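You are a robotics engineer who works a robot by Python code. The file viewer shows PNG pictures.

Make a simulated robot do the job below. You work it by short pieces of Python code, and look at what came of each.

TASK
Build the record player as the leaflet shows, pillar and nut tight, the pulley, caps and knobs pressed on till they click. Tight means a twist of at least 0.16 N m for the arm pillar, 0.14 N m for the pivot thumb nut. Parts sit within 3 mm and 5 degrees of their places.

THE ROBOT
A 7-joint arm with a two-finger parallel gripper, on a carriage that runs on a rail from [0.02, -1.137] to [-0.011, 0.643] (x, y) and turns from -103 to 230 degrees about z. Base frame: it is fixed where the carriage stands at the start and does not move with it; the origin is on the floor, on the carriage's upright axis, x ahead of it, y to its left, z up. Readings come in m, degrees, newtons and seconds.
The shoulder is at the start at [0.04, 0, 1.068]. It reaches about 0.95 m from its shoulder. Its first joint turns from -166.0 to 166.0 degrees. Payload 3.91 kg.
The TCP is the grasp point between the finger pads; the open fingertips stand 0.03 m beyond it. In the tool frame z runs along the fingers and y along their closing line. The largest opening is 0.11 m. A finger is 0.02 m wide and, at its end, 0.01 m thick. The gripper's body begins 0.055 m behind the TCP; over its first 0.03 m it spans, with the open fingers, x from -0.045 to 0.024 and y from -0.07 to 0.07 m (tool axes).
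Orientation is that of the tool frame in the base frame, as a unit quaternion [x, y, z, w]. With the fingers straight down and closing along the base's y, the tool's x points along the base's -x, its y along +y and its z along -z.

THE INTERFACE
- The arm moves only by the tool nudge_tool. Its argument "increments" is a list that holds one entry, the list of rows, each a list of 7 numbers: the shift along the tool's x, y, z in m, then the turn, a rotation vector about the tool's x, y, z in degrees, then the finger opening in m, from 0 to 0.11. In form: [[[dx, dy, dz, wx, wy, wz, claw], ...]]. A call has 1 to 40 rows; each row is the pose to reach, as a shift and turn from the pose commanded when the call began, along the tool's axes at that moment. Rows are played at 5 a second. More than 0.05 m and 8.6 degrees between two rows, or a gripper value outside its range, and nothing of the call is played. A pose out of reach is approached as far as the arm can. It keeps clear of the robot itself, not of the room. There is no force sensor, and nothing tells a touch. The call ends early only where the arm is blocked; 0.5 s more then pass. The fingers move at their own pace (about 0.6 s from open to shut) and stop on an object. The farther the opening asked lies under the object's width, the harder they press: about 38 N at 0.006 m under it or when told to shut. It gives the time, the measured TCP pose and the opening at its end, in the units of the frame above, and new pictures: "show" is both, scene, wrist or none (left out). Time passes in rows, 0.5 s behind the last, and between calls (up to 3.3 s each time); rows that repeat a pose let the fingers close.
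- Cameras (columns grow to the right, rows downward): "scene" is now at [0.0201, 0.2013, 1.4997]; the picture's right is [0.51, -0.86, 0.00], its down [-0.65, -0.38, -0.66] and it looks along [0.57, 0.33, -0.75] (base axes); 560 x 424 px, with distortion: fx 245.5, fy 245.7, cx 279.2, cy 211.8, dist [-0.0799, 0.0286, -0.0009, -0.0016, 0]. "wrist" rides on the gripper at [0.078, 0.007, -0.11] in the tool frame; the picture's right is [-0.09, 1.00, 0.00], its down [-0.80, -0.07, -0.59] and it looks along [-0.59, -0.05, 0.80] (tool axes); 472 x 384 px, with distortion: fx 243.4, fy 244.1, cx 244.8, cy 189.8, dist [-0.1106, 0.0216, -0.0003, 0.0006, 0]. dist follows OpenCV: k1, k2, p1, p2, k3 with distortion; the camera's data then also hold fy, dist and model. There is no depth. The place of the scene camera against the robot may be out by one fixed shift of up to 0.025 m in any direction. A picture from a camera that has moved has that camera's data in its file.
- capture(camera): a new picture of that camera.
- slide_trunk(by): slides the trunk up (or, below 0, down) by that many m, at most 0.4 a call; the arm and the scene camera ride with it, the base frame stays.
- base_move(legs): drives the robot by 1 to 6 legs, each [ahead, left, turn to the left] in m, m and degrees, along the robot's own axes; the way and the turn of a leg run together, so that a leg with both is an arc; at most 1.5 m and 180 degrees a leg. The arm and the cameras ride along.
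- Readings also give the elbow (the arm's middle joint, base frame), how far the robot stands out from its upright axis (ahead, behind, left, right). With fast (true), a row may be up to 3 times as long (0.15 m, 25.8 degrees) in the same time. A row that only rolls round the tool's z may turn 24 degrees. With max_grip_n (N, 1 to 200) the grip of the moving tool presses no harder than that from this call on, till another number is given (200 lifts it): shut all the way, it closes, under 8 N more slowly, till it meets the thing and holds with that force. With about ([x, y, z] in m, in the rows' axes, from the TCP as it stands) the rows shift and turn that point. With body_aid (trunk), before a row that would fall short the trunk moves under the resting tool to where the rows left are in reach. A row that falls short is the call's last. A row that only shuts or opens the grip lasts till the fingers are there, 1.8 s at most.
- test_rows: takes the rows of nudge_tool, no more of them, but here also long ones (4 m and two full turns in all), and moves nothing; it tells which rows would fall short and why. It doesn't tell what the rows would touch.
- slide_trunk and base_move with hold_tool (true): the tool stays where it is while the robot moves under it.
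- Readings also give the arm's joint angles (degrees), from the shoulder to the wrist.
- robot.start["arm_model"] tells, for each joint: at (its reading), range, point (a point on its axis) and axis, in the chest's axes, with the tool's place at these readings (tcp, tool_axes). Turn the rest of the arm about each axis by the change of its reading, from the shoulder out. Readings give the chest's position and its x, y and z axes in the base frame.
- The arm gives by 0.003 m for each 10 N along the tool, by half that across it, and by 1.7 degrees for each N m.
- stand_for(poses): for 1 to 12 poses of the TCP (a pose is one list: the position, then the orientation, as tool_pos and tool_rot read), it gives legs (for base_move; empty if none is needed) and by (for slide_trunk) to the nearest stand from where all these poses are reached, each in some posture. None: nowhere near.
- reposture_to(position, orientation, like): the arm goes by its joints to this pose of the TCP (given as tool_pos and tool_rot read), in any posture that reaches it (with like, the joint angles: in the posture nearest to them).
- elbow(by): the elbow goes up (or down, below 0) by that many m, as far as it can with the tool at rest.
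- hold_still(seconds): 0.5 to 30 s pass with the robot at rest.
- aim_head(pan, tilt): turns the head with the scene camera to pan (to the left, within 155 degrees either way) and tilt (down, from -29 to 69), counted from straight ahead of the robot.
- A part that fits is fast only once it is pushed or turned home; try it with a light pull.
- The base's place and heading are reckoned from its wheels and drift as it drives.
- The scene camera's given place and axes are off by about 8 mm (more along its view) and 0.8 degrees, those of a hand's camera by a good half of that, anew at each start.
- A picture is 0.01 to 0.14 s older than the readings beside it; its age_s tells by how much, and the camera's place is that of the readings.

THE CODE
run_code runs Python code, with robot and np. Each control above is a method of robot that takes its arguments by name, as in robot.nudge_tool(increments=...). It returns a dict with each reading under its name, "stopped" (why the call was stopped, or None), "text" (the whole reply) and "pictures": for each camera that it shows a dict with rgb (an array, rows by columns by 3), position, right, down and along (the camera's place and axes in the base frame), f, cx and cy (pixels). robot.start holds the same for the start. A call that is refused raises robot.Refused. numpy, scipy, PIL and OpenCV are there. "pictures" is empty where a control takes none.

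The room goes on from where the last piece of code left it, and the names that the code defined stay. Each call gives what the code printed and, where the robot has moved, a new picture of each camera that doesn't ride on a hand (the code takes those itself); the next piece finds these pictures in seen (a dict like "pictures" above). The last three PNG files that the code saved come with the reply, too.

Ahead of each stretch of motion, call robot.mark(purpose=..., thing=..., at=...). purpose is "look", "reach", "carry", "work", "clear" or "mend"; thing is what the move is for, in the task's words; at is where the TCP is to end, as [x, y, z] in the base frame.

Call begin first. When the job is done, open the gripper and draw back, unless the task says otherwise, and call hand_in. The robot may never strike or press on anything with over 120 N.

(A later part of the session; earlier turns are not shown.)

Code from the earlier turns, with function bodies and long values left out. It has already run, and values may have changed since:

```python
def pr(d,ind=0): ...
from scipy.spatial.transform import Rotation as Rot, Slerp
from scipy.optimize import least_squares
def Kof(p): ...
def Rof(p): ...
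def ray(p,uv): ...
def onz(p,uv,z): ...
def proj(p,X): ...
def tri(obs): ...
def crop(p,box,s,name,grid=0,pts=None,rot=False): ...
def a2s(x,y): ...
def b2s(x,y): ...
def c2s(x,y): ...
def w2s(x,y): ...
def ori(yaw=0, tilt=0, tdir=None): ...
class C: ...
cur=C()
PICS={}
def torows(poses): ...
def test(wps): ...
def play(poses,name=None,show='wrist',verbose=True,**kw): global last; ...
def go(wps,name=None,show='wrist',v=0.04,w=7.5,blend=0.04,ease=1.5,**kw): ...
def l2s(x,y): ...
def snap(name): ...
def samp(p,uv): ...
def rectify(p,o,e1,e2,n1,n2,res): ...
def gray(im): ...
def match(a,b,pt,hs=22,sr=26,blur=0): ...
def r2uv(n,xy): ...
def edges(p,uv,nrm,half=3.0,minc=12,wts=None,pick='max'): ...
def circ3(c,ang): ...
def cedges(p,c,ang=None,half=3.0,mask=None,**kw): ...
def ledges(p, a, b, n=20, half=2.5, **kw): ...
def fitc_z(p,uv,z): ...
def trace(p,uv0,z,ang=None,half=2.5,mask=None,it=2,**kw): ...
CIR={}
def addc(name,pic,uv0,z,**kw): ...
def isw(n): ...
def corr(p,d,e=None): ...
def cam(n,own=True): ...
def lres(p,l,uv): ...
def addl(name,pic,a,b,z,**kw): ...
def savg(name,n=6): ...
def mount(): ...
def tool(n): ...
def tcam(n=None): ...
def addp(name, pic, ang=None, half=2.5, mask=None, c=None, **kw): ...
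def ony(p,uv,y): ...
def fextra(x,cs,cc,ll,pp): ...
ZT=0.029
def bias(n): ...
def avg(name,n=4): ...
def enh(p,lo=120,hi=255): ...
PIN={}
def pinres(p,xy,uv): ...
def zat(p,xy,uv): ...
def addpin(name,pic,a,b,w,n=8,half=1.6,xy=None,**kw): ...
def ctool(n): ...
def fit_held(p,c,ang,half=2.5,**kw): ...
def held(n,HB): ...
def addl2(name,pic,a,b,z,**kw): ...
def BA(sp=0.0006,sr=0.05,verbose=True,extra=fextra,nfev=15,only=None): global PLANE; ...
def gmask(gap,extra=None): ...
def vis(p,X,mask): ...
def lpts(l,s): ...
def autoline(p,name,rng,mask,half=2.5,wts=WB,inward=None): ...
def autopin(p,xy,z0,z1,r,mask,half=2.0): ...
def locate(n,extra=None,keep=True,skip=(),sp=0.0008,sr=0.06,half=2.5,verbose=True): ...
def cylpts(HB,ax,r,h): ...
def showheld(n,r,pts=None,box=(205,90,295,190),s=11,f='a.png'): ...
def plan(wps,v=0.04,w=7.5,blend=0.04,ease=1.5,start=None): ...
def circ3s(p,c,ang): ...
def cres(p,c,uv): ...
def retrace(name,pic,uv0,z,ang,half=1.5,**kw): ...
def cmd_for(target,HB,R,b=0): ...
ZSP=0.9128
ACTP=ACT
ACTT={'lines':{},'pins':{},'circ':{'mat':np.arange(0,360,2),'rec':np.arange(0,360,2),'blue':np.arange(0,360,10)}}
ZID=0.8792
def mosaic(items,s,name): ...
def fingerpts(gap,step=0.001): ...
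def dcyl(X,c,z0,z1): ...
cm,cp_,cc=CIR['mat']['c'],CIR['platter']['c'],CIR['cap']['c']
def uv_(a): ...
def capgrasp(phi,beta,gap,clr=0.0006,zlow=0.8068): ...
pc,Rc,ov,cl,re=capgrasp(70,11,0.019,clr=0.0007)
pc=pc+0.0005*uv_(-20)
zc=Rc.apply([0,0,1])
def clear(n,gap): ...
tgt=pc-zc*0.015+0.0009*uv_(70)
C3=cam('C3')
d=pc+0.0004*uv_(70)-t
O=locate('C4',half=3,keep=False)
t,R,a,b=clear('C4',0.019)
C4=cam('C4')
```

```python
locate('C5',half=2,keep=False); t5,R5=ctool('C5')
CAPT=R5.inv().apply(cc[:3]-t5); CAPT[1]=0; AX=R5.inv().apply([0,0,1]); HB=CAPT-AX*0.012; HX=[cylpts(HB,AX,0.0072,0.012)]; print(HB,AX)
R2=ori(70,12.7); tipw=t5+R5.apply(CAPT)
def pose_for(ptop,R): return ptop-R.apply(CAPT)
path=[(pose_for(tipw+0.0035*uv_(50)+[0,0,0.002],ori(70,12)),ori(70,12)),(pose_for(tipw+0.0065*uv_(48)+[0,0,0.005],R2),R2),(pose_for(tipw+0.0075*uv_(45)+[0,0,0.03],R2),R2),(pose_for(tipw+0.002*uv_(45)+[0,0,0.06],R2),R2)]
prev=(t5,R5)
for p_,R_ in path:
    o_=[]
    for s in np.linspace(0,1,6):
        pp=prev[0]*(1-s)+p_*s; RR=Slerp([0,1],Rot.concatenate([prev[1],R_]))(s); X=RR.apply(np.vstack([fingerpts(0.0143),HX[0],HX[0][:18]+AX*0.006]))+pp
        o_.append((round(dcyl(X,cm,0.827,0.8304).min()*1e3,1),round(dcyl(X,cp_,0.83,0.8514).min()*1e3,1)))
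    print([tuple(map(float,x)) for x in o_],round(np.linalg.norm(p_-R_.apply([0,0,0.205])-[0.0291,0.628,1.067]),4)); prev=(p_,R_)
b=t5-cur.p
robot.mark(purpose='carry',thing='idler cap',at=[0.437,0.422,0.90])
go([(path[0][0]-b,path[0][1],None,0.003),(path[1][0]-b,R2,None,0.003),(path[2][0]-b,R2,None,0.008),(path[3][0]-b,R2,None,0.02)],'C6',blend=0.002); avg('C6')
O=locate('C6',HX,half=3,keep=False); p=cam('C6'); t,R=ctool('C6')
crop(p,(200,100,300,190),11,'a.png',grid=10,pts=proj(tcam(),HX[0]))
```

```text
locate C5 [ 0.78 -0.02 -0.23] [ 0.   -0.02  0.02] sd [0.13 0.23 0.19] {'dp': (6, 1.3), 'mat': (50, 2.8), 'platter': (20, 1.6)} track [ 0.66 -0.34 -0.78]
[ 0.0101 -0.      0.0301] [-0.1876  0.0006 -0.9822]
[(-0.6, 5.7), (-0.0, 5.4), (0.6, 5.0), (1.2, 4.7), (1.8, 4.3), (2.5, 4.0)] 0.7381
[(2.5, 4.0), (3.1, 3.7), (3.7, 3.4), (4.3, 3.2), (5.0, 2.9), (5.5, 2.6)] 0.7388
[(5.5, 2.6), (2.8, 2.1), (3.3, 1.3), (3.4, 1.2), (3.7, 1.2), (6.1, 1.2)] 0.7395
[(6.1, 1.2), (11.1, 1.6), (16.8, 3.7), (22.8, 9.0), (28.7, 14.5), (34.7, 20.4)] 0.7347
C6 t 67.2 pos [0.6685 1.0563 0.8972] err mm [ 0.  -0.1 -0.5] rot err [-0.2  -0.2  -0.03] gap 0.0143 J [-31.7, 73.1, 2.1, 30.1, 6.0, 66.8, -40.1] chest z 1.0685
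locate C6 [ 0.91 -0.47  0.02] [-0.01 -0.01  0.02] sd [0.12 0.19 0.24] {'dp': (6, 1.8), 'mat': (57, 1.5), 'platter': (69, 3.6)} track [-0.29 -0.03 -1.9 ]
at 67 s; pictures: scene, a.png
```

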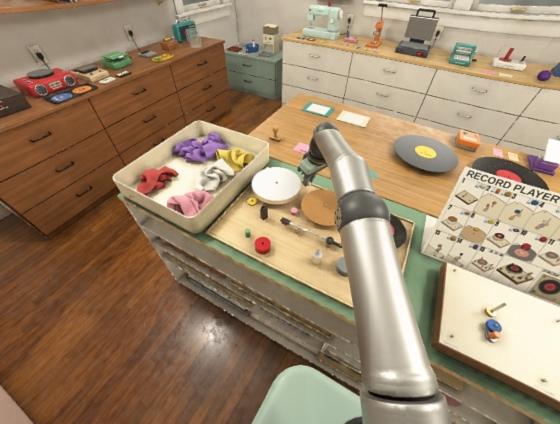

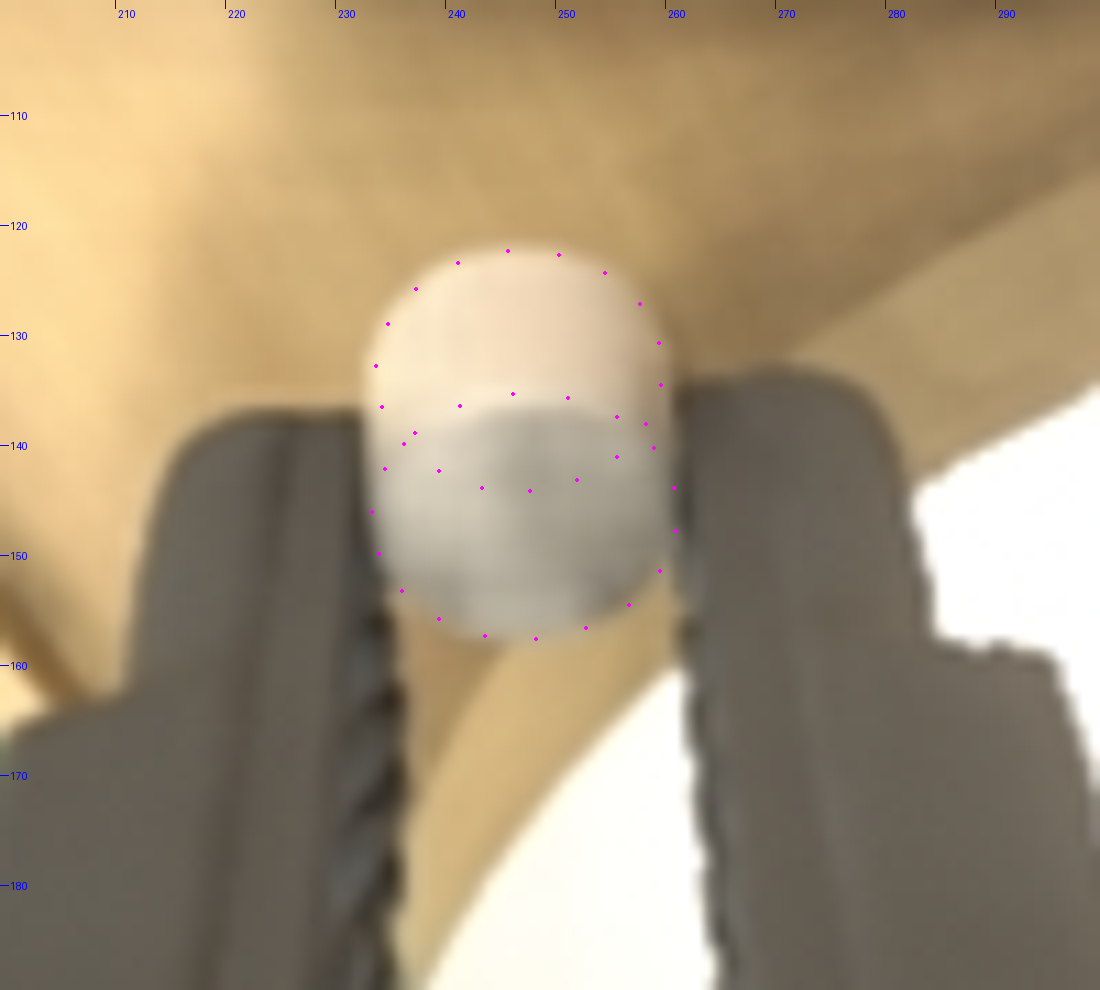

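```python
def ringT(cen,ax,r,ang):
    ax=np.array(ax,float); a=np.cross([0,1,0],ax); a/=np.linalg.norm(a); a*=np.sign(a[0]); b=np.array([0,1.,0])-ax*ax[1]; b/=np.linalg.norm(b); t=np.radians(ang)
    return np.array(cen)+r*(np.outer(np.cos(t),a)+np.outer(np.sin(t),b))   # ang 0 = toward the camera
def tview(n):
    t=tcam(); t['rgb']=PICS[n]['rgb']; t['f32']=PICS[n].get('f32',None); return t
def ring_edges(t,cen,ax,r,ang,half=2.0,**kw):
    ang=np.array(ang,float); uv=proj(t,ringT(cen,ax,r,ang)); tg=proj(t,ringT(cen,ax,r,ang+.5))-uv; n=np.c_[tg[:,1],-tg[:,0]]; n/=np.linalg.norm(n,axis=1)[:,None]
    e,i=edges(t,uv,n,half,**kw); return e
def ring_res(t,cen,ax,r,e):
    a=np.arange(0,360,1.); q=proj(t,ringT(cen,ax,r,a)); D=np.linalg.norm(e[:,None]-q[None],axis=2); k=D.argmin(1); tg=q[(k+1)%360]-q[k-1]; n=np.c_[tg[:,1],-tg[:,0]]; n/=np.linalg.norm(n,axis=1)[:,None]
    return ((e-q[k])*n).sum(1)
def axis_of(tilt,side=0): return np.array([-np.sin(np.radians(tilt)),np.sin(np.radians(side)),-np.cos(np.radians(tilt))])
tv=tview('C6')
e_top=ring_edges(tv,CAPT+[-0.0005,0,0],AX,0.0072,np.r_[-40:55:8,125:236:8],minc=6); e_bot=ring_edges(tv,HB,AX,0.0073,np.r_[-88:89:8],minc=6)
for hprior in (0.012,0.013):
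    def f(x): ax=axis_of(x[3]*1e3); return np.r_[ring_res(tv,x[:3],ax,x[4],e_top)/0.3,ring_res(tv,x[:3]-ax*x[5],ax,x[4],e_bot)/0.3,(x[2]-CAPT[2])/0.0006,(x[5]-hprior)/0.0001]
    s=least_squares(f,np.r_[CAPT,0.0108,0.0072,hprior],x_scale=1e-3,loss='soft_l1'); x=s.x; print(hprior,x*1e3,s.cost,'bottom',(x[:3]-axis_of(x[3]*1e3)*x[5])*1e3)
crop(tv,(220,110,275,170),16,'a.png',grid=10,pts=np.vstack([e_top,e_bot]))
```

```text
0.012 [ 7.3839 -0.0999 18.5501 15.06    7.3478 11.9198] 20.060041998224328 bottom [10.4811 -0.0999 30.0605]
0.013 [ 7.2549 -0.1193 18.7911 14.0926  7.2847 12.3176] 28.956264893884157 bottom [10.2541 -0.1193 30.738 ]
at 67 s; pictures: a.png
```

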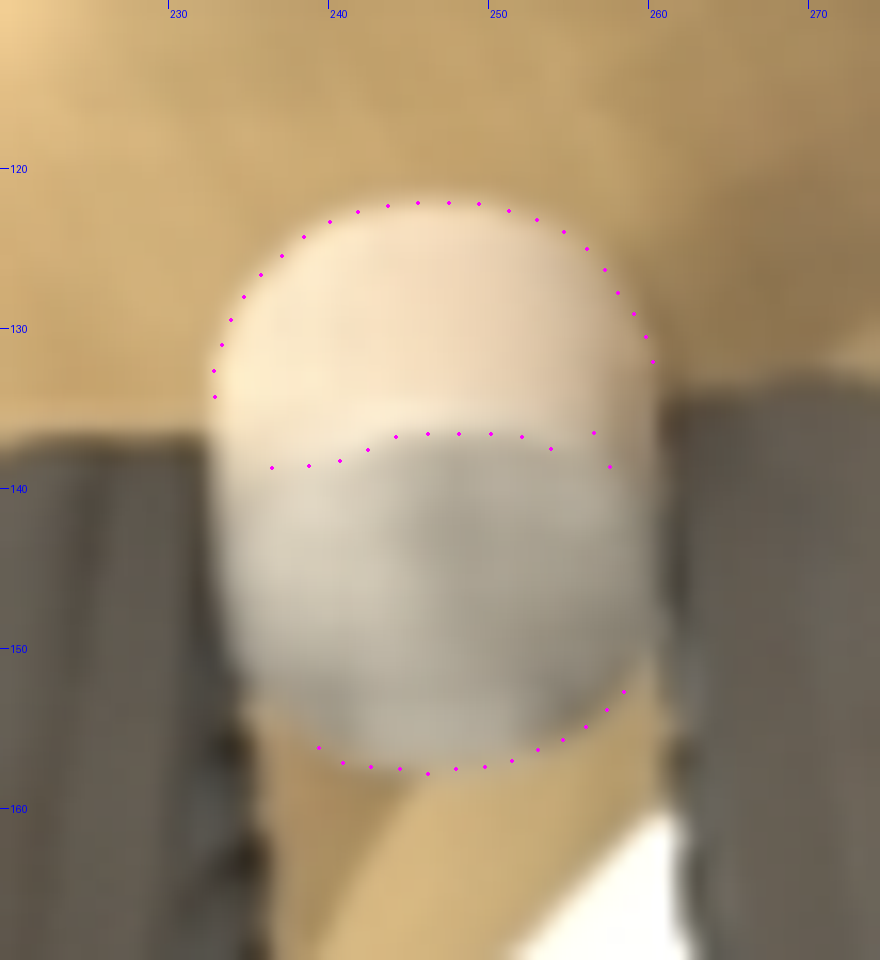

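```python
AX=axis_of(13); HB=np.array([0.0103,-0.0001,0.0303]); HX=[cylpts(HB,AX,0.0075,0.012)]
ACT=ACTP; Rq=ori(0,13); ixy=PIN['idl']['xy']; pa=cmd_for([*ixy,ZID+0.010],HB,Rq)
robot.mark(purpose='carry',thing='idler cap',at=list(pa-[0,0,0.02]))
go([(cur.p+[-0.02,-0.025,0.05],None,None,0.03),([0.47,0.60,0.955],ori(5,13),None),(pa+[0,0.012,0.022],Rq,None),(pa,Rq,None,0.012)],'C7',blend=0.035); avg('C7')
ACT['pins'].pop('idl',None)
O=locate('C7',HX); print('held',held('C7',HB),ixy)
p=cam('C7'); crop(p,(200,70,300,190),10,'a.png',grid=10,pts=np.vstack([proj(tcam(),HX[0]),proj(p,circ3([*ixy,0.8693,0.016],np.arange(0,360,15))),proj(p,circ3([*ixy,0.8693,0.003],np.arange(0,360,45)))]))
```

```text
C7 t 71.8 pos [0.4422 0.4232 0.9215] err mm [0.4 1.2 0.5] rot err [0.2  0.03 0.25] gap 0.0143 J [16.2, 24.6, -14.9, 122.4, 30.7, 25.4, -56.7] chest z 1.0682
locate C7 [-0.14  0.25  1.22] [ 0.   -0.01  0.03] sd [0.09 0.09 0.11] {'dp': (6, 2.8), 'plright': (28, 0.3), 'plleft': (48, 0.6), 'spin': (13, 0.1), 'vol': (3, 0.7), 'pulon': (19, 3.9)} track [-0.43  0.95 -0.71]
held [0.4381 0.4229 0.8885] [0.4385 0.4219]
at 72 s; pictures: scene, a.png
```

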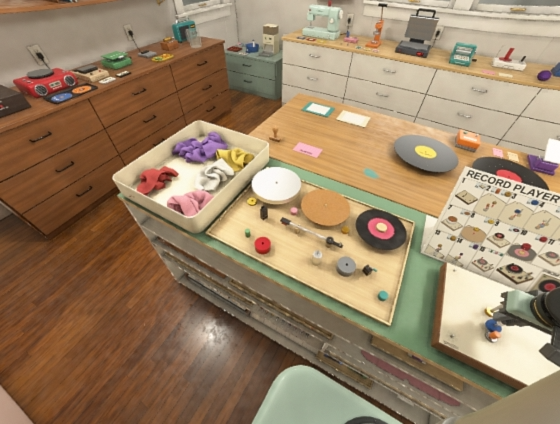

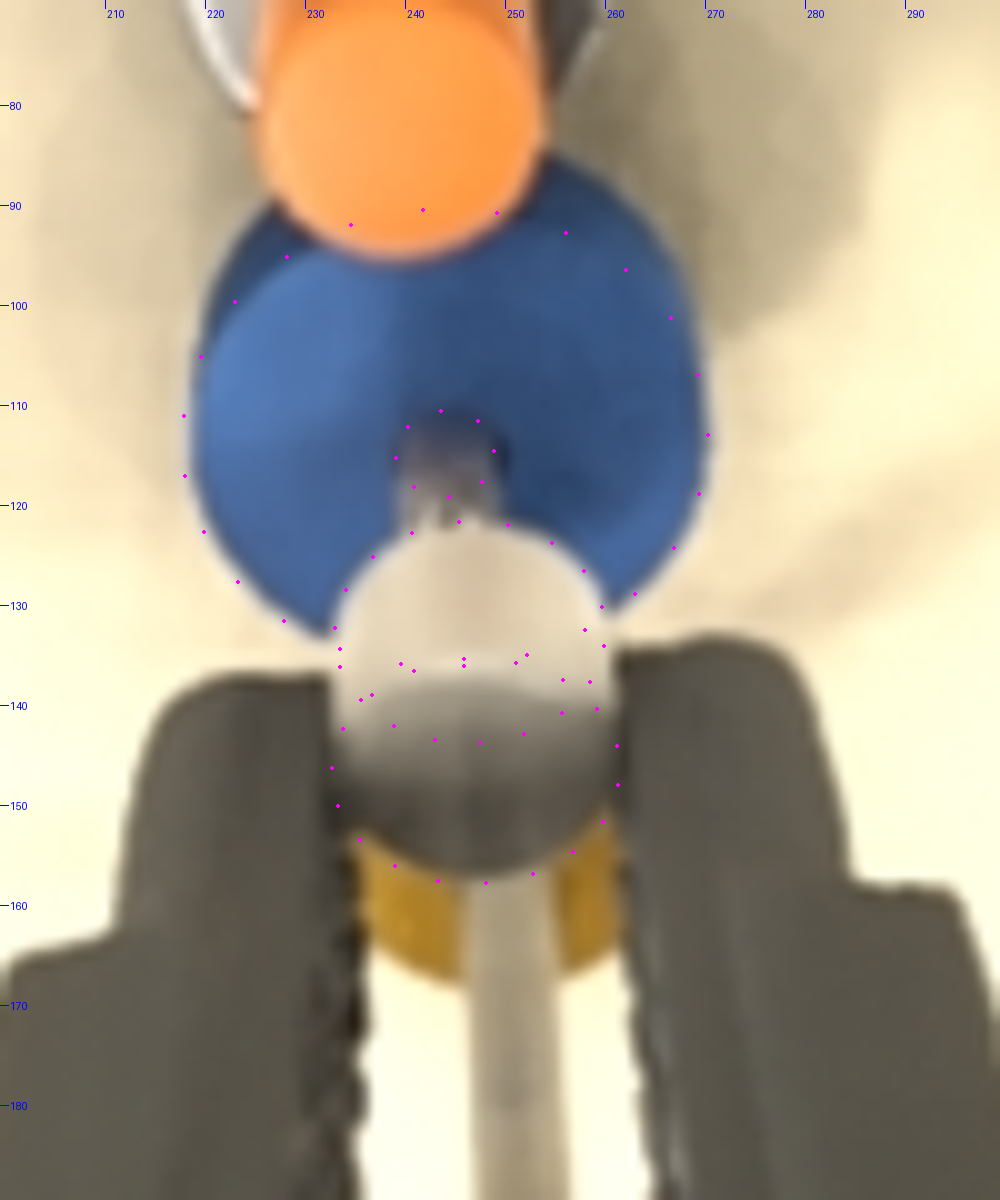

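```python
h=held('C7',HB); d=np.r_[ixy+[0,0.0001],ZID-0.004]-h
go([(cur.p+[d[0],d[1],-0.005],None,None,0.004),(cur.p+d,None,None,0.003)],'C8',blend=0.001); avg('C8')
O=locate('C8',HX); print('held',held('C8',HB),ixy)
p=cam('C8'); crop(p,(200,70,300,190),10,'a.png',grid=10,pts=np.vstack([proj(tcam(),HX[0]),proj(p,circ3([*ixy,0.8693,0.016],np.arange(0,360,15)))]))
```

```text
C8 t 73.2 pos [0.4423 0.421  0.9082] err mm [ 0.1 -0.   0.4] rot err [0.09 0.03 0.24] gap 0.0143 J [17.6, 26.2, -13.4, 122.5, 32.1, 23.8, -58.2] chest z 1.0682
locate C8 [1.05 1.33 0.23] [ 0.01 -0.02  0.04] sd [0.08 0.08 0.1 ] {'dp': (6, 5.2), 'plright': (21, 0.3), 'plleft': (43, 0.8), 'spin': (11, 0.1), 'vol': (4, 0.8), 'pulon': (19, 4.2)} track [-0.33  0.94  0.02]
held [0.4386 0.4219 0.8759] [0.4385 0.4219]
at 73 s; pictures: scene, a.png
```

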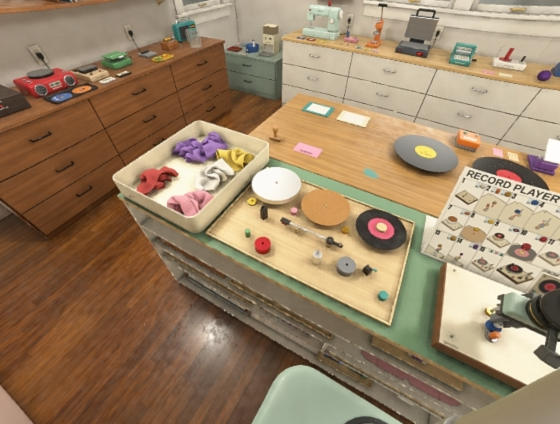

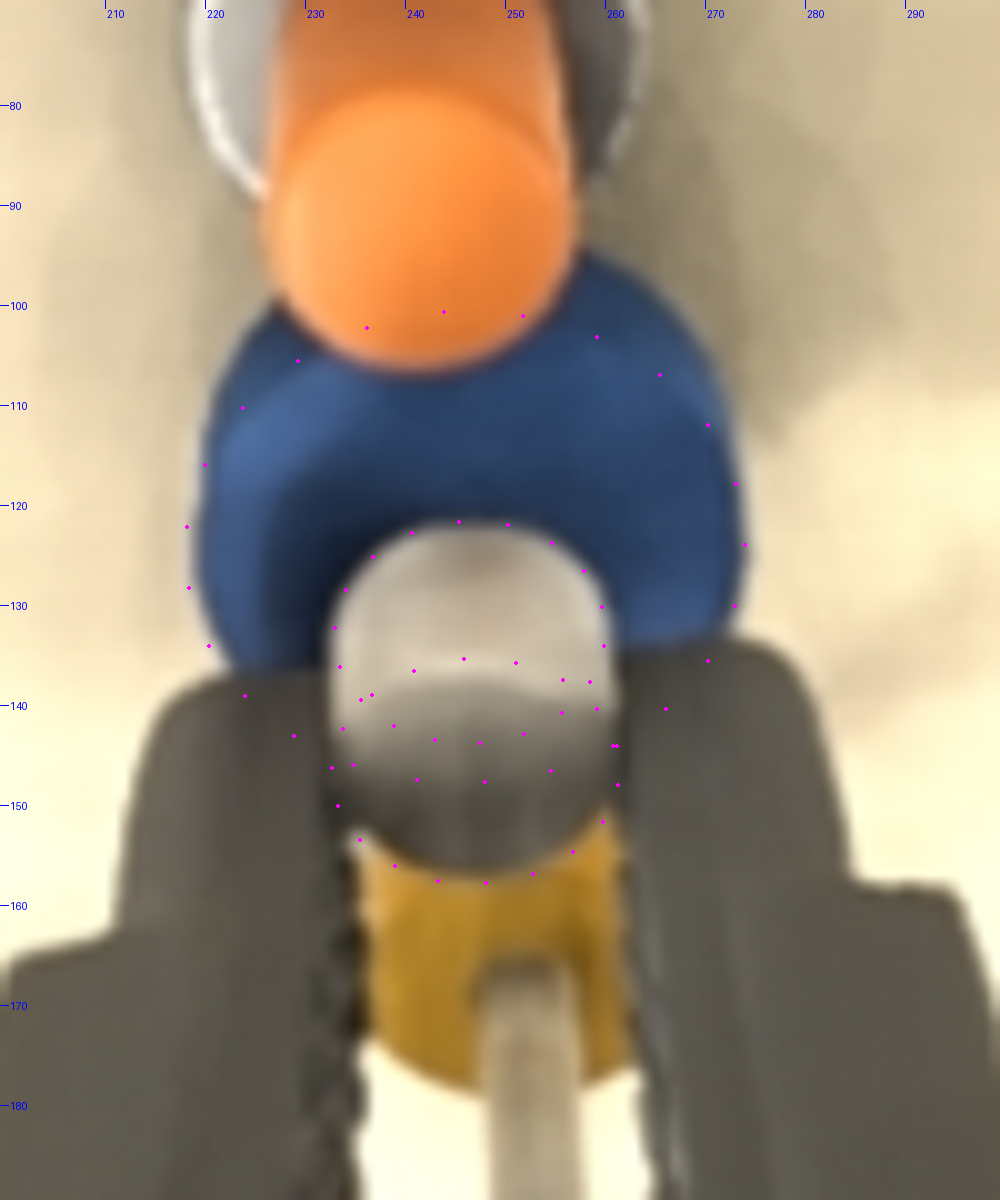

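```python
h=held('C8',HB); d=np.r_[ixy-h[:2]+[0.0003,0],0.8695-0.0038-h[2]]
robot.mark(purpose='work',thing='idler cap',at=list(cur.p+d))
go([(cur.p+d,None,None,0.002)],'C9',blend=0,max_grip_n=30); avg('C9')
O=locate('C9',HX,keep=False); print('held',held('C9',HB),ixy)
p=cam('C9'); crop(p,(200,70,300,190),10,'a.png',grid=10,pts=np.vstack([proj(tcam(),HX[0]),proj(p,circ3([*ixy,0.8693,0.016],np.arange(0,360,15)))]))
```

```text
C9 t 74.7 pos [0.4412 0.4228 0.9025] err mm [-1.2  1.8  5. ] rot err [0.09 0.14 0.24] gap 0.0137 J [18.1, 27.1, -12.8, 122.5, 32.6, 22.9, -58.7] chest z 1.0687
locate C9 [ 0.46  0.43 -0.03] [ 0.05 -0.01  0.05] sd [0.08 0.08 0.1 ] {'dp': (6, 2.2), 'plright': (18, 0.4), 'plleft': (41, 0.8), 'spin': (9, 0.1), 'vol': (4, 1.0), 'pulon': (19, 4.5)} track [-0.89  0.92  3.97]
held [0.4382 0.4218 0.8697] [0.4385 0.4219]
at 75 s; pictures: scene, a.png
```

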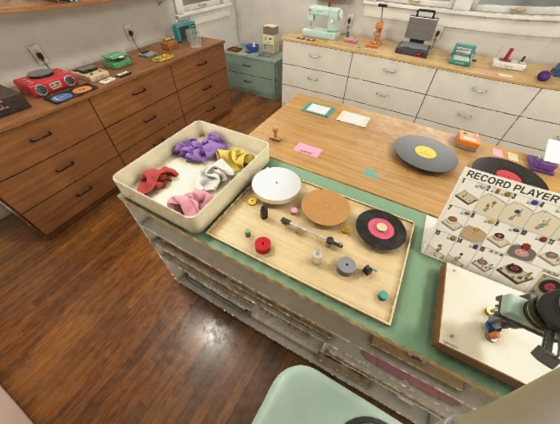

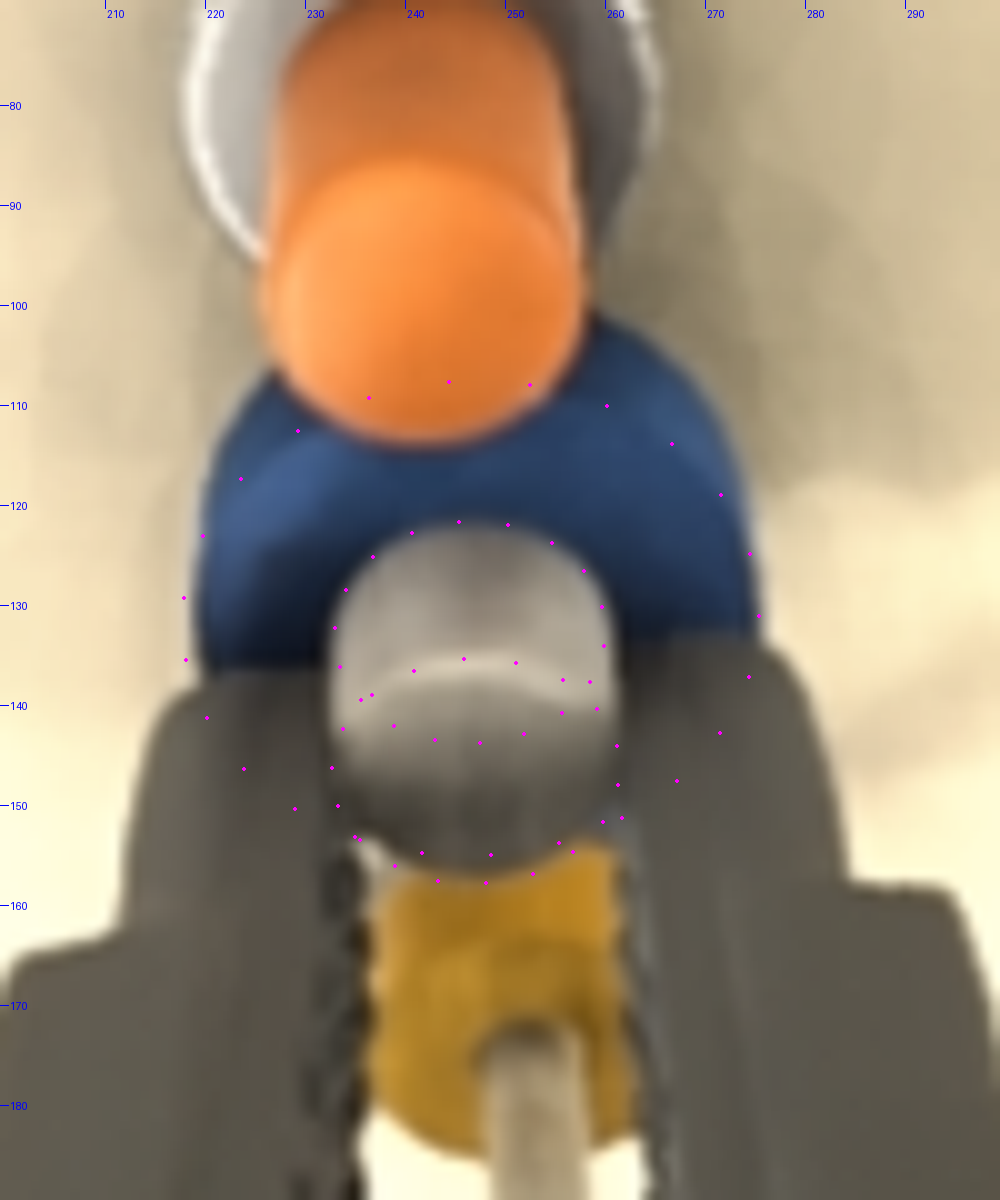

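```python
t9=ctool('C9')[0]; b=np.array([-0.0003,0.0009,0.0])
go([(cur.p+[0.0003,0,-0.002],None,None,0.001),(t9-b+[0,0,0.0022],None,None,0.003)],'C10',blend=0); avg('C10')
O=locate('C10',HX,keep=False); print('held',held('C10',HB),ixy)
p=cam('C10'); crop(p,(200,70,300,190),10,'a.png',grid=10,pts=np.vstack([proj(tcam(),HX[0]),proj(p,circ3([*ixy,0.8693,0.016],np.arange(0,360,15)))]))
```

```text
C10 t 76.2 pos [0.4415 0.4229 0.9024] err mm [-0.3  1.9 -1.3] rot err [-0.03  0.14  0.23] gap 0.0137 J [17.8, 26.9, -13.0, 122.6, 32.4, 22.9, -58.4] chest z 1.0674
locate C10 [ 0.59 -0.32  1.02] [0.05 0.01 0.03] sd [0.08 0.08 0.1 ] {'dp': (6, 3.2), 'plright': (18, 0.4), 'plleft': (39, 0.8), 'spin': (9, 0.1), 'vol': (4, 1.1), 'pulon': (18, 3.9)} track [ 0.01  0.93 -2.36]
held [0.4385 0.4218 0.8695] [0.4385 0.4219]
at 76 s; pictures: scene, a.png
```

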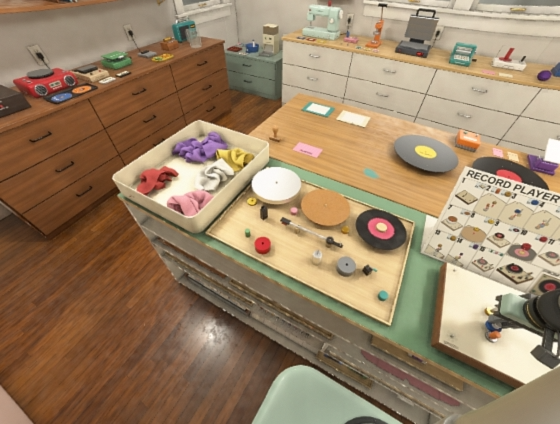

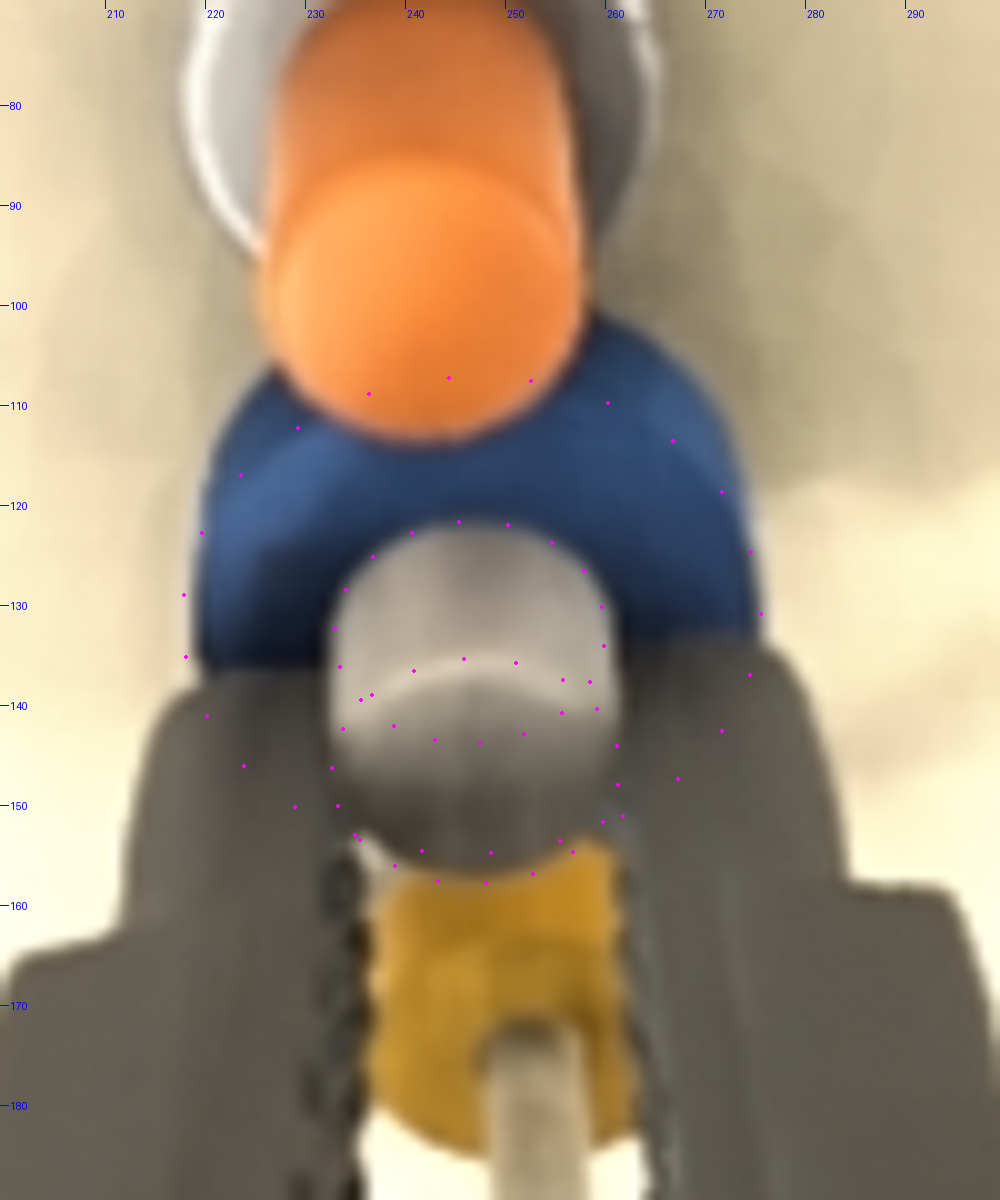

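```python
robot.mark(purpose='clear',thing='idler cap',at=list(cur.p+[0,0,0.05]))
play([(cur.p+[0,0,-0.0022],cur.R,0.026)],show='none',verbose=False,max_grip_n=200)
cg=CIR['grey']['c']; print(cg); Rg=ori(0,0); pg=np.array([cg[0],cg[1],0.8155+ZT])
robot.mark(purpose='reach',thing='grey hub',at=list(pg))
wp=[(cur.p+[-0.004,0,0.06],None,None,0.025),([0.44,0.70,0.95],ori(0,3),0.068),(pg+[0,0,0.06],Rg,None,0.03)]
go(wp,'G1',blend=0.03); avg('G1')
ACTT['circ']={'grey':np.arange(0,360,5),'mat':np.arange(0,360,2),'nut':np.arange(0,360,10)}; ACT=ACTT; O=locate('G1',half=3,skip=('nut',))
crop(PICS['G1'],(0,0,472,250),4,'a.png',grid=20,pts=np.vstack([o[2] for o in O]))
```

```text
[0.4411 0.8131 0.8305 0.0281]
G1 t 80.6 pos [0.4409 0.814  0.905 ] err mm [-0.2  0.9  0.5] rot err [ 0.11 -0.11  0.11] gap 0.0678 J [-38.4, 29.5, -16.4, 116.6, 13.7, 35.5, 12.4] chest z 1.0677
locate G1 [-0.7   0.24  0.38] [ 0.  0. -0.] sd [0.19 0.13 0.41] {'dp': (6, 1.1), 'grey': (70, 2.5)} track [-0.6   1.26 -0.82]
at 81 s; pictures: scene, a.png
```

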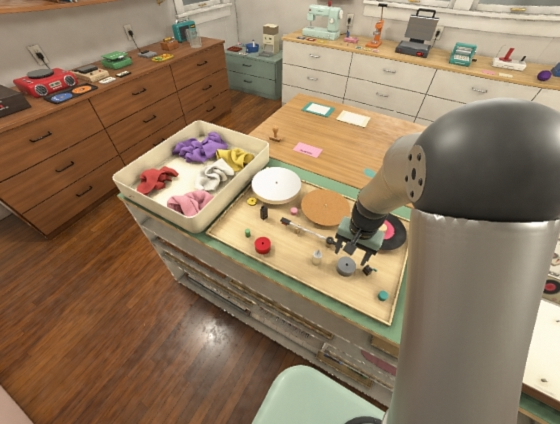

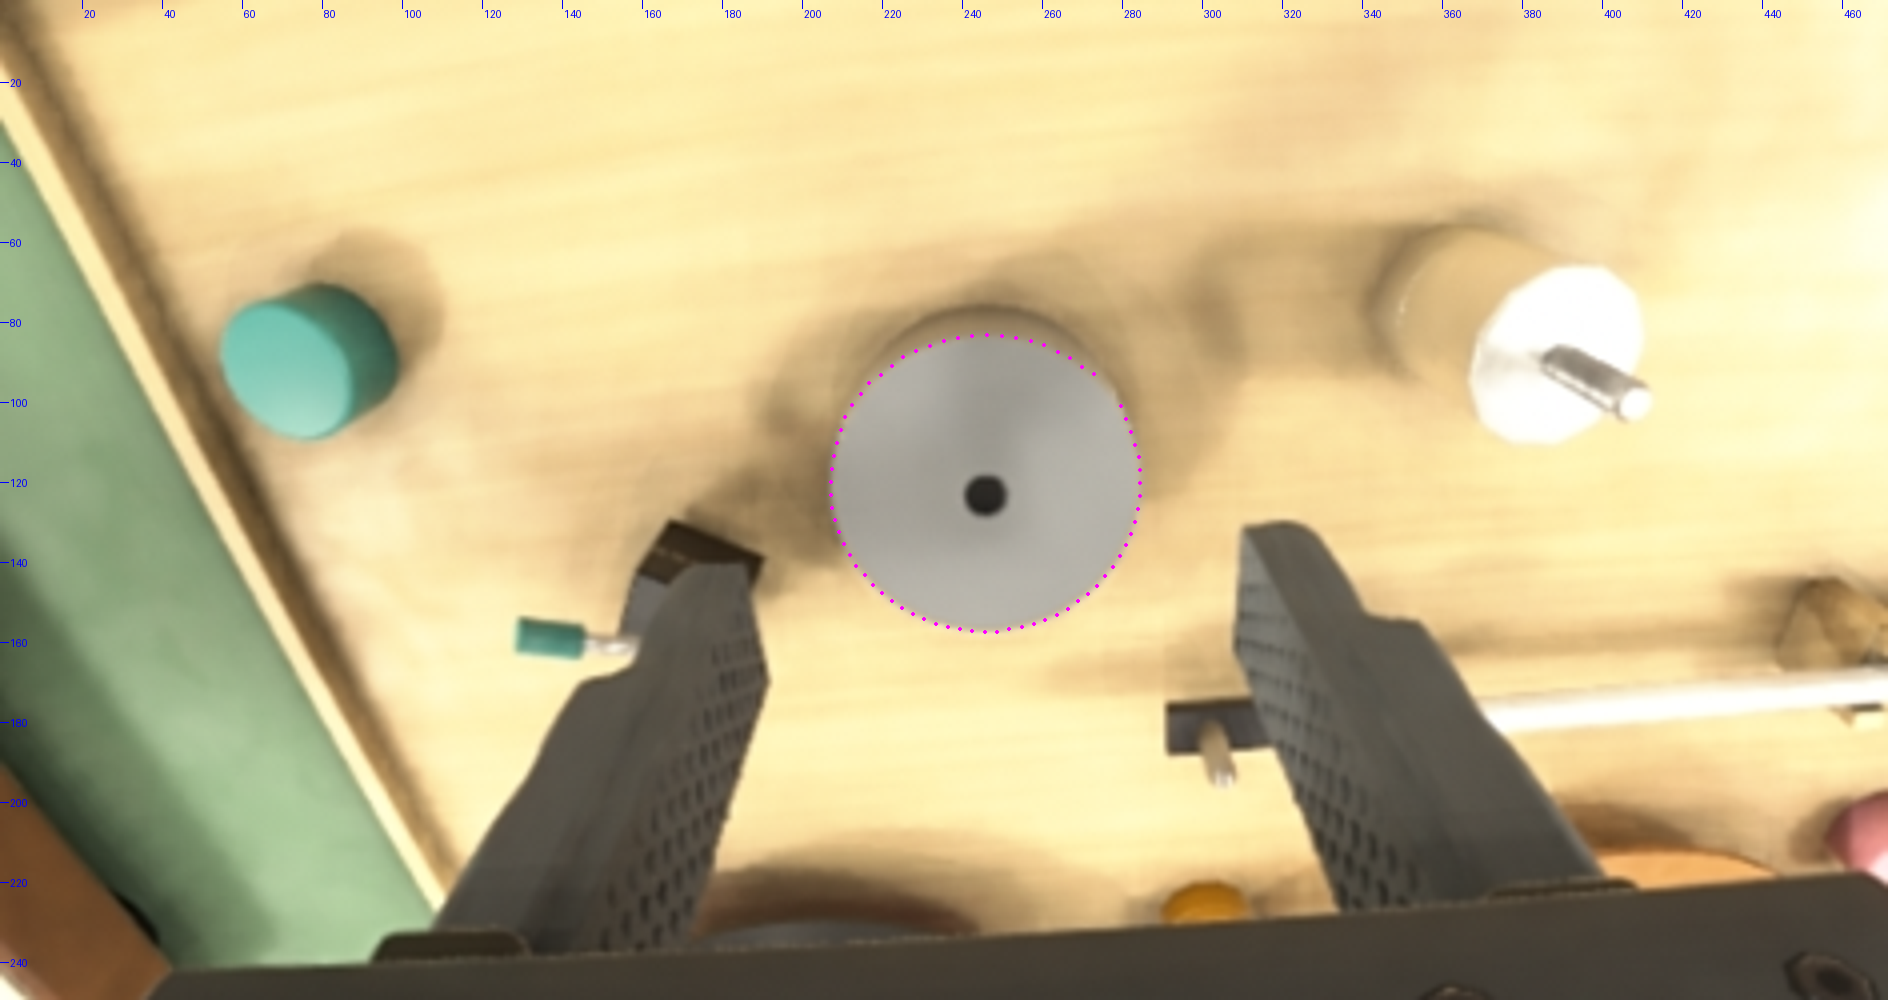

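```python
addp('teal','G1',ang=np.arange(0,360,10),half=2.5)
G1=cam('G1'); print('cue corners',onz(G1,[(190.3,139),(167,129.5)],0.8054))
t,R=ctool('G1'); d=np.array([cg[0],cg[1],0.8155+ZT])-t
ps=plan([(cur.p+d,None,None,0.018)]); play(ps,'G2'); avg('G2')
ACTT['circ']={'grey':np.arange(0,360,5),'teal':np.arange(0,360,10)}; O=locate('G2',half=3)
play([(cur.p,cur.R,0.046)],'G3'); avg('G3'); O=locate('G3',half=3,skip=('grey',))
BA(only=['G1','G2','G3','grey','teal','spin'])
G3=cam('G3'); t,R=ctool('G3'); zb=CIR['grey']['c'][2]
c2,e=trace(G3,proj(G3,circ3([t[0],t[1],zb,0.028],np.arange(0,360,30))),zb,ang=np.r_[-60:61:5,120:241:5],half=2.5); ch,e2_=trace(G3,proj(G3,circ3([c2[0],c2[1],zb,0.0038],np.arange(0,360,30))),zb,half=1.5,ang=np.arange(0,360,15)); print(c2*1e3,ch*1e3,t)
for hh in (0.022,0.024,0.026,0.028): print(hh,fit_held(G3,[c2[0],c2[1],zb-hh,c2[3]],np.r_[135:226:5],half=3)[0])
crop(G3,(0,0,472,250),4,'a.png',grid=20,pts=np.vstack([e,e2_]))
```

```text
teal G1 [0.4069 0.6858 0.8231 0.0125] d mm [-0.3  0.4  0.  -0.1] 30 0.23
cue corners [[0.4608 0.7631 0.8054]
 [0.4502 0.7448 0.8054]]
G2 t 82.0 pos [0.4408 0.8122 0.8454] err mm [-0.8  0.4  0.1] rot err [ 0.11 -0.11  0.11] gap 0.0678 J [-35.4, 36.6, -13.0, 117.0, 16.4, 28.0, 9.8] chest z 1.0677
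locate G2 [ 0.48  0.22 -1.01] [ 0.   -0.03  0.27] sd [0.12 0.09 0.14] {'dp': (6, 22.0), 'grey': (49, 6.4), 'teal': (19, 15.3)} track [-1.09  1.05 -1.21]
G3 t 82.6 pos [0.441  0.812  0.8453] err mm [-0.6  0.2 -0. ] rot err [ 0.11 -0.11  0.11] gap 0.0551 J [-35.4, 36.6, -13.0, 117.0, 16.5, 27.9, 9.8] chest z 1.0677
locate G3 [0.87 1.36 0.2 ] [-0.01 -0.01  0.  ] sd [0.26 0.66 0.65] {'dp': (6, 4.1), 'teal': (19, 6.9)} track [-0.57  2.03 -0.08]
it 2 cost 463 w mm [-2.0631  2.7115 18.8919] deg [-0.0361  0.1333 -0.203 ]
  dp G1 [-0.64 -0.1   0.54] [-0.01  0.    0.02]
  dp G2 [ 0.23 -0.25 -0.3 ] [ 0. -0.  0.]
  dp G3 [0.72 1.02 0.01] [-0.01 -0.01  0.01]
  c grey [0.441  0.8127 0.8312 0.028 ] [0.3 0.3 0.7 0.1]
  c teal [0.4072 0.6852 0.823  0.0126] [0.2 0.2 0.5 0. ]
  q spin [0.4831 0.4231] [0.3 0.2]
big {'platter_T1': 14}
[441.5176 813.5062 831.1561  28.0958] [441.6131 813.458  831.1561   3.8939] [0.4409 0.8135 0.845 ]
0.022 [0.4405 0.8136 0.8092 0.0281]
0.024 [0.441  0.8136 0.8072 0.0281]
0.026 [0.4415 0.8135 0.8052 0.0281]
0.028 [0.442  0.8135 0.8032 0.0281]
at 83 s; pictures: scene, a.png
```

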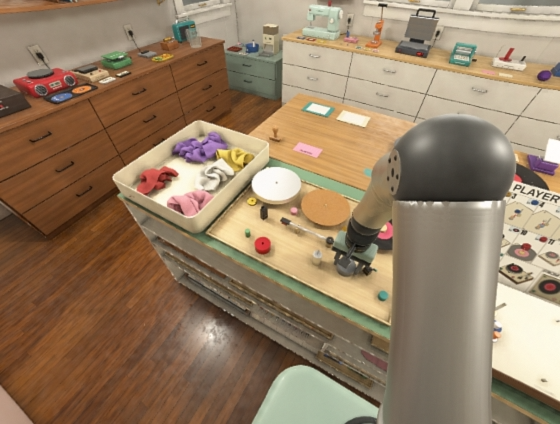

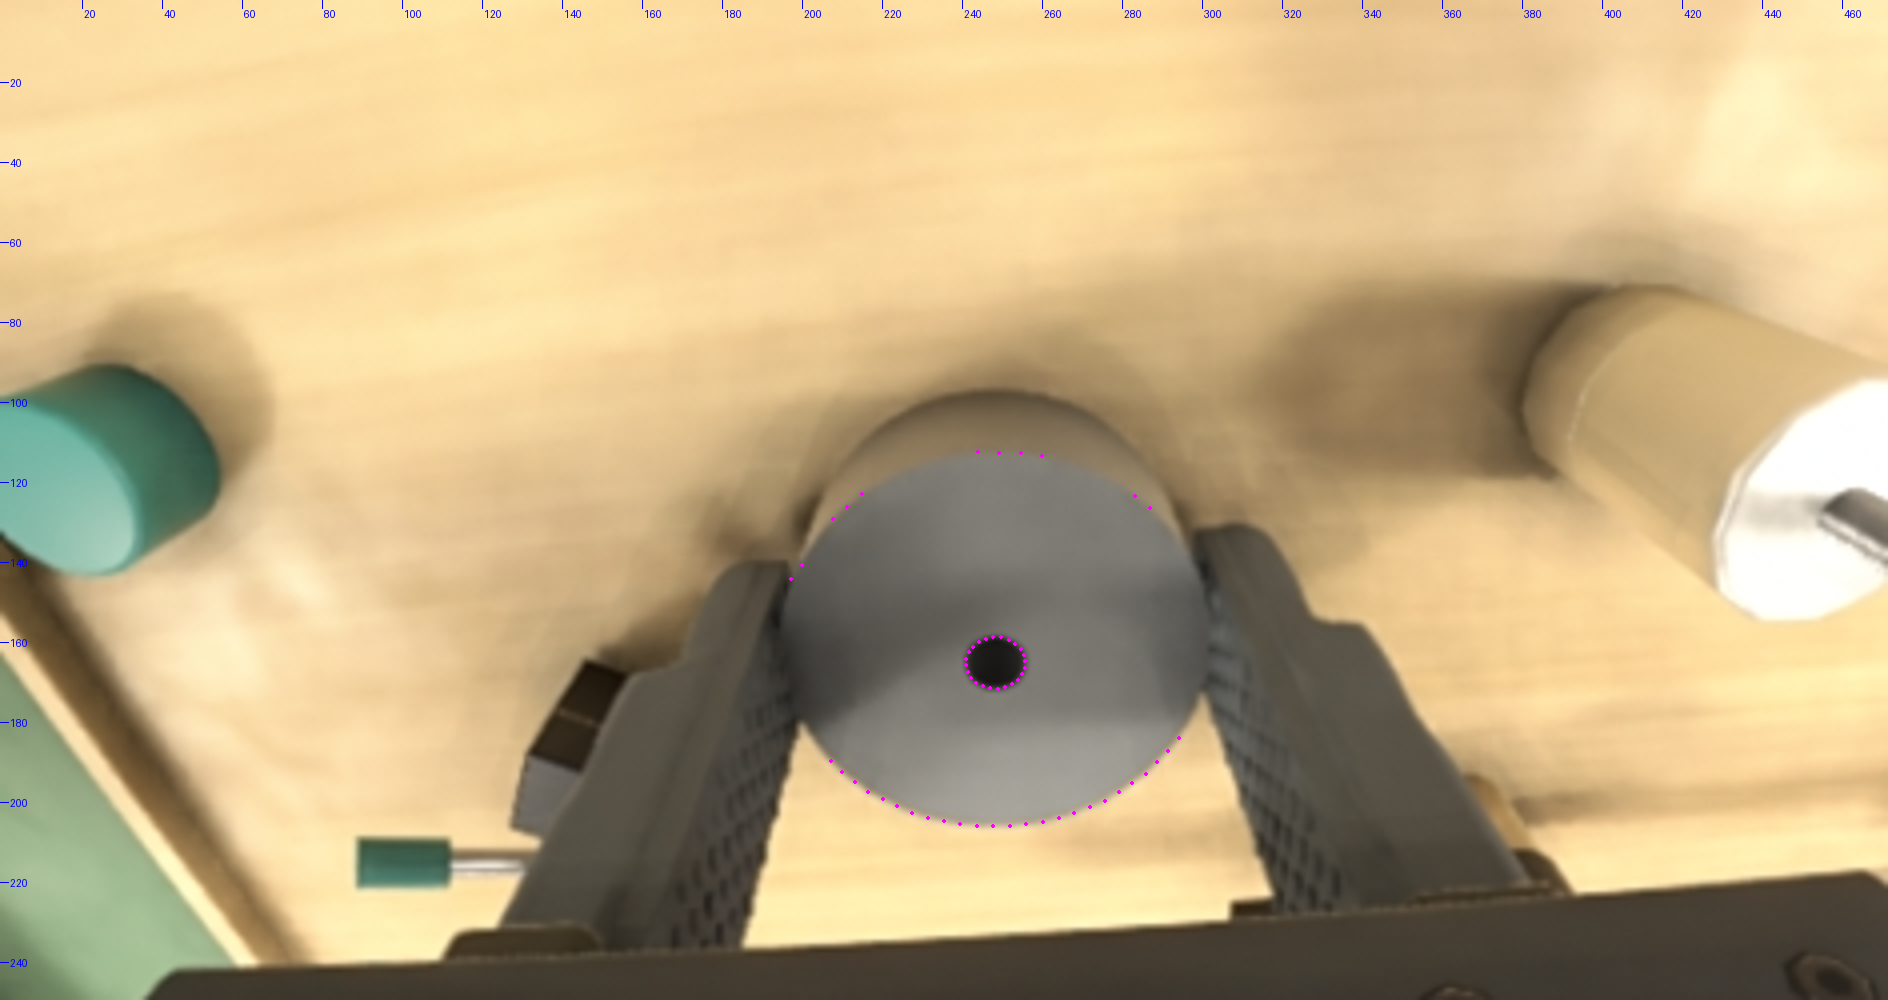

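```python
HB=R.inv().apply(np.r_[(c2[:2]+ch[:2])/2,zb-0.026]-t); AX=R.inv().apply([0,0,1]); HX=[cylpts(HB,AX,0.028,0.026)]; print(HB,AX)
ACT=ACTP; Rq=ori(0,0); sxy=PIN['spin']['xy']; pa=cmd_for([*sxy,ZSP+0.008],HB,Rq)
robot.mark(purpose='carry',thing='grey hub',at=list(pa-[0,0,0.061]))
go([(cur.p+[0,0,0.08],None,None,0.03),(pa+[-0.008,0.10,0.022],Rq,None),(pa+[0,0.008,0.016],Rq,None),(pa,Rq,None,0.012)],'G4',blend=0.035); avg('G4')
O=locate('G4',HX); print('held',held('G4',HB),sxy)
crop(PICS['G4'],(0,0,472,250),4,'a.png',grid=20,pts=np.vstack([o[2] for o in O]+[proj(tcam(),HX[0])]))
```

```text
[-0.0006 -0.      0.0399] [-0.0019 -0.0004 -1.    ]
G4 t 85.9 pos [0.4832 0.4248 0.9609] err mm [0.7 1.7 0.2] rot err [ 0.11 -0.11  0.11] gap 0.0551 J [4.6, 29.5, -24.5, 106.0, 16.1, 47.7, -37.6] chest z 1.0672
locate G4 [ 0.65 -0.11 -1.15] [ 0.07 -0.06  0.24] sd [0.14 0.2  0.18] {'dp': (6, 20.4), 'plright': (34, 37.7), 'plleft': (35, 2.5), 'plback': (25, 9.6), 'pulon': (19, 4.3)} track [-0.42  1.45 -1.03]
held [0.4827 0.4247 0.9198] [0.4831 0.4231]
at 86 s; pictures: scene, a.png
```

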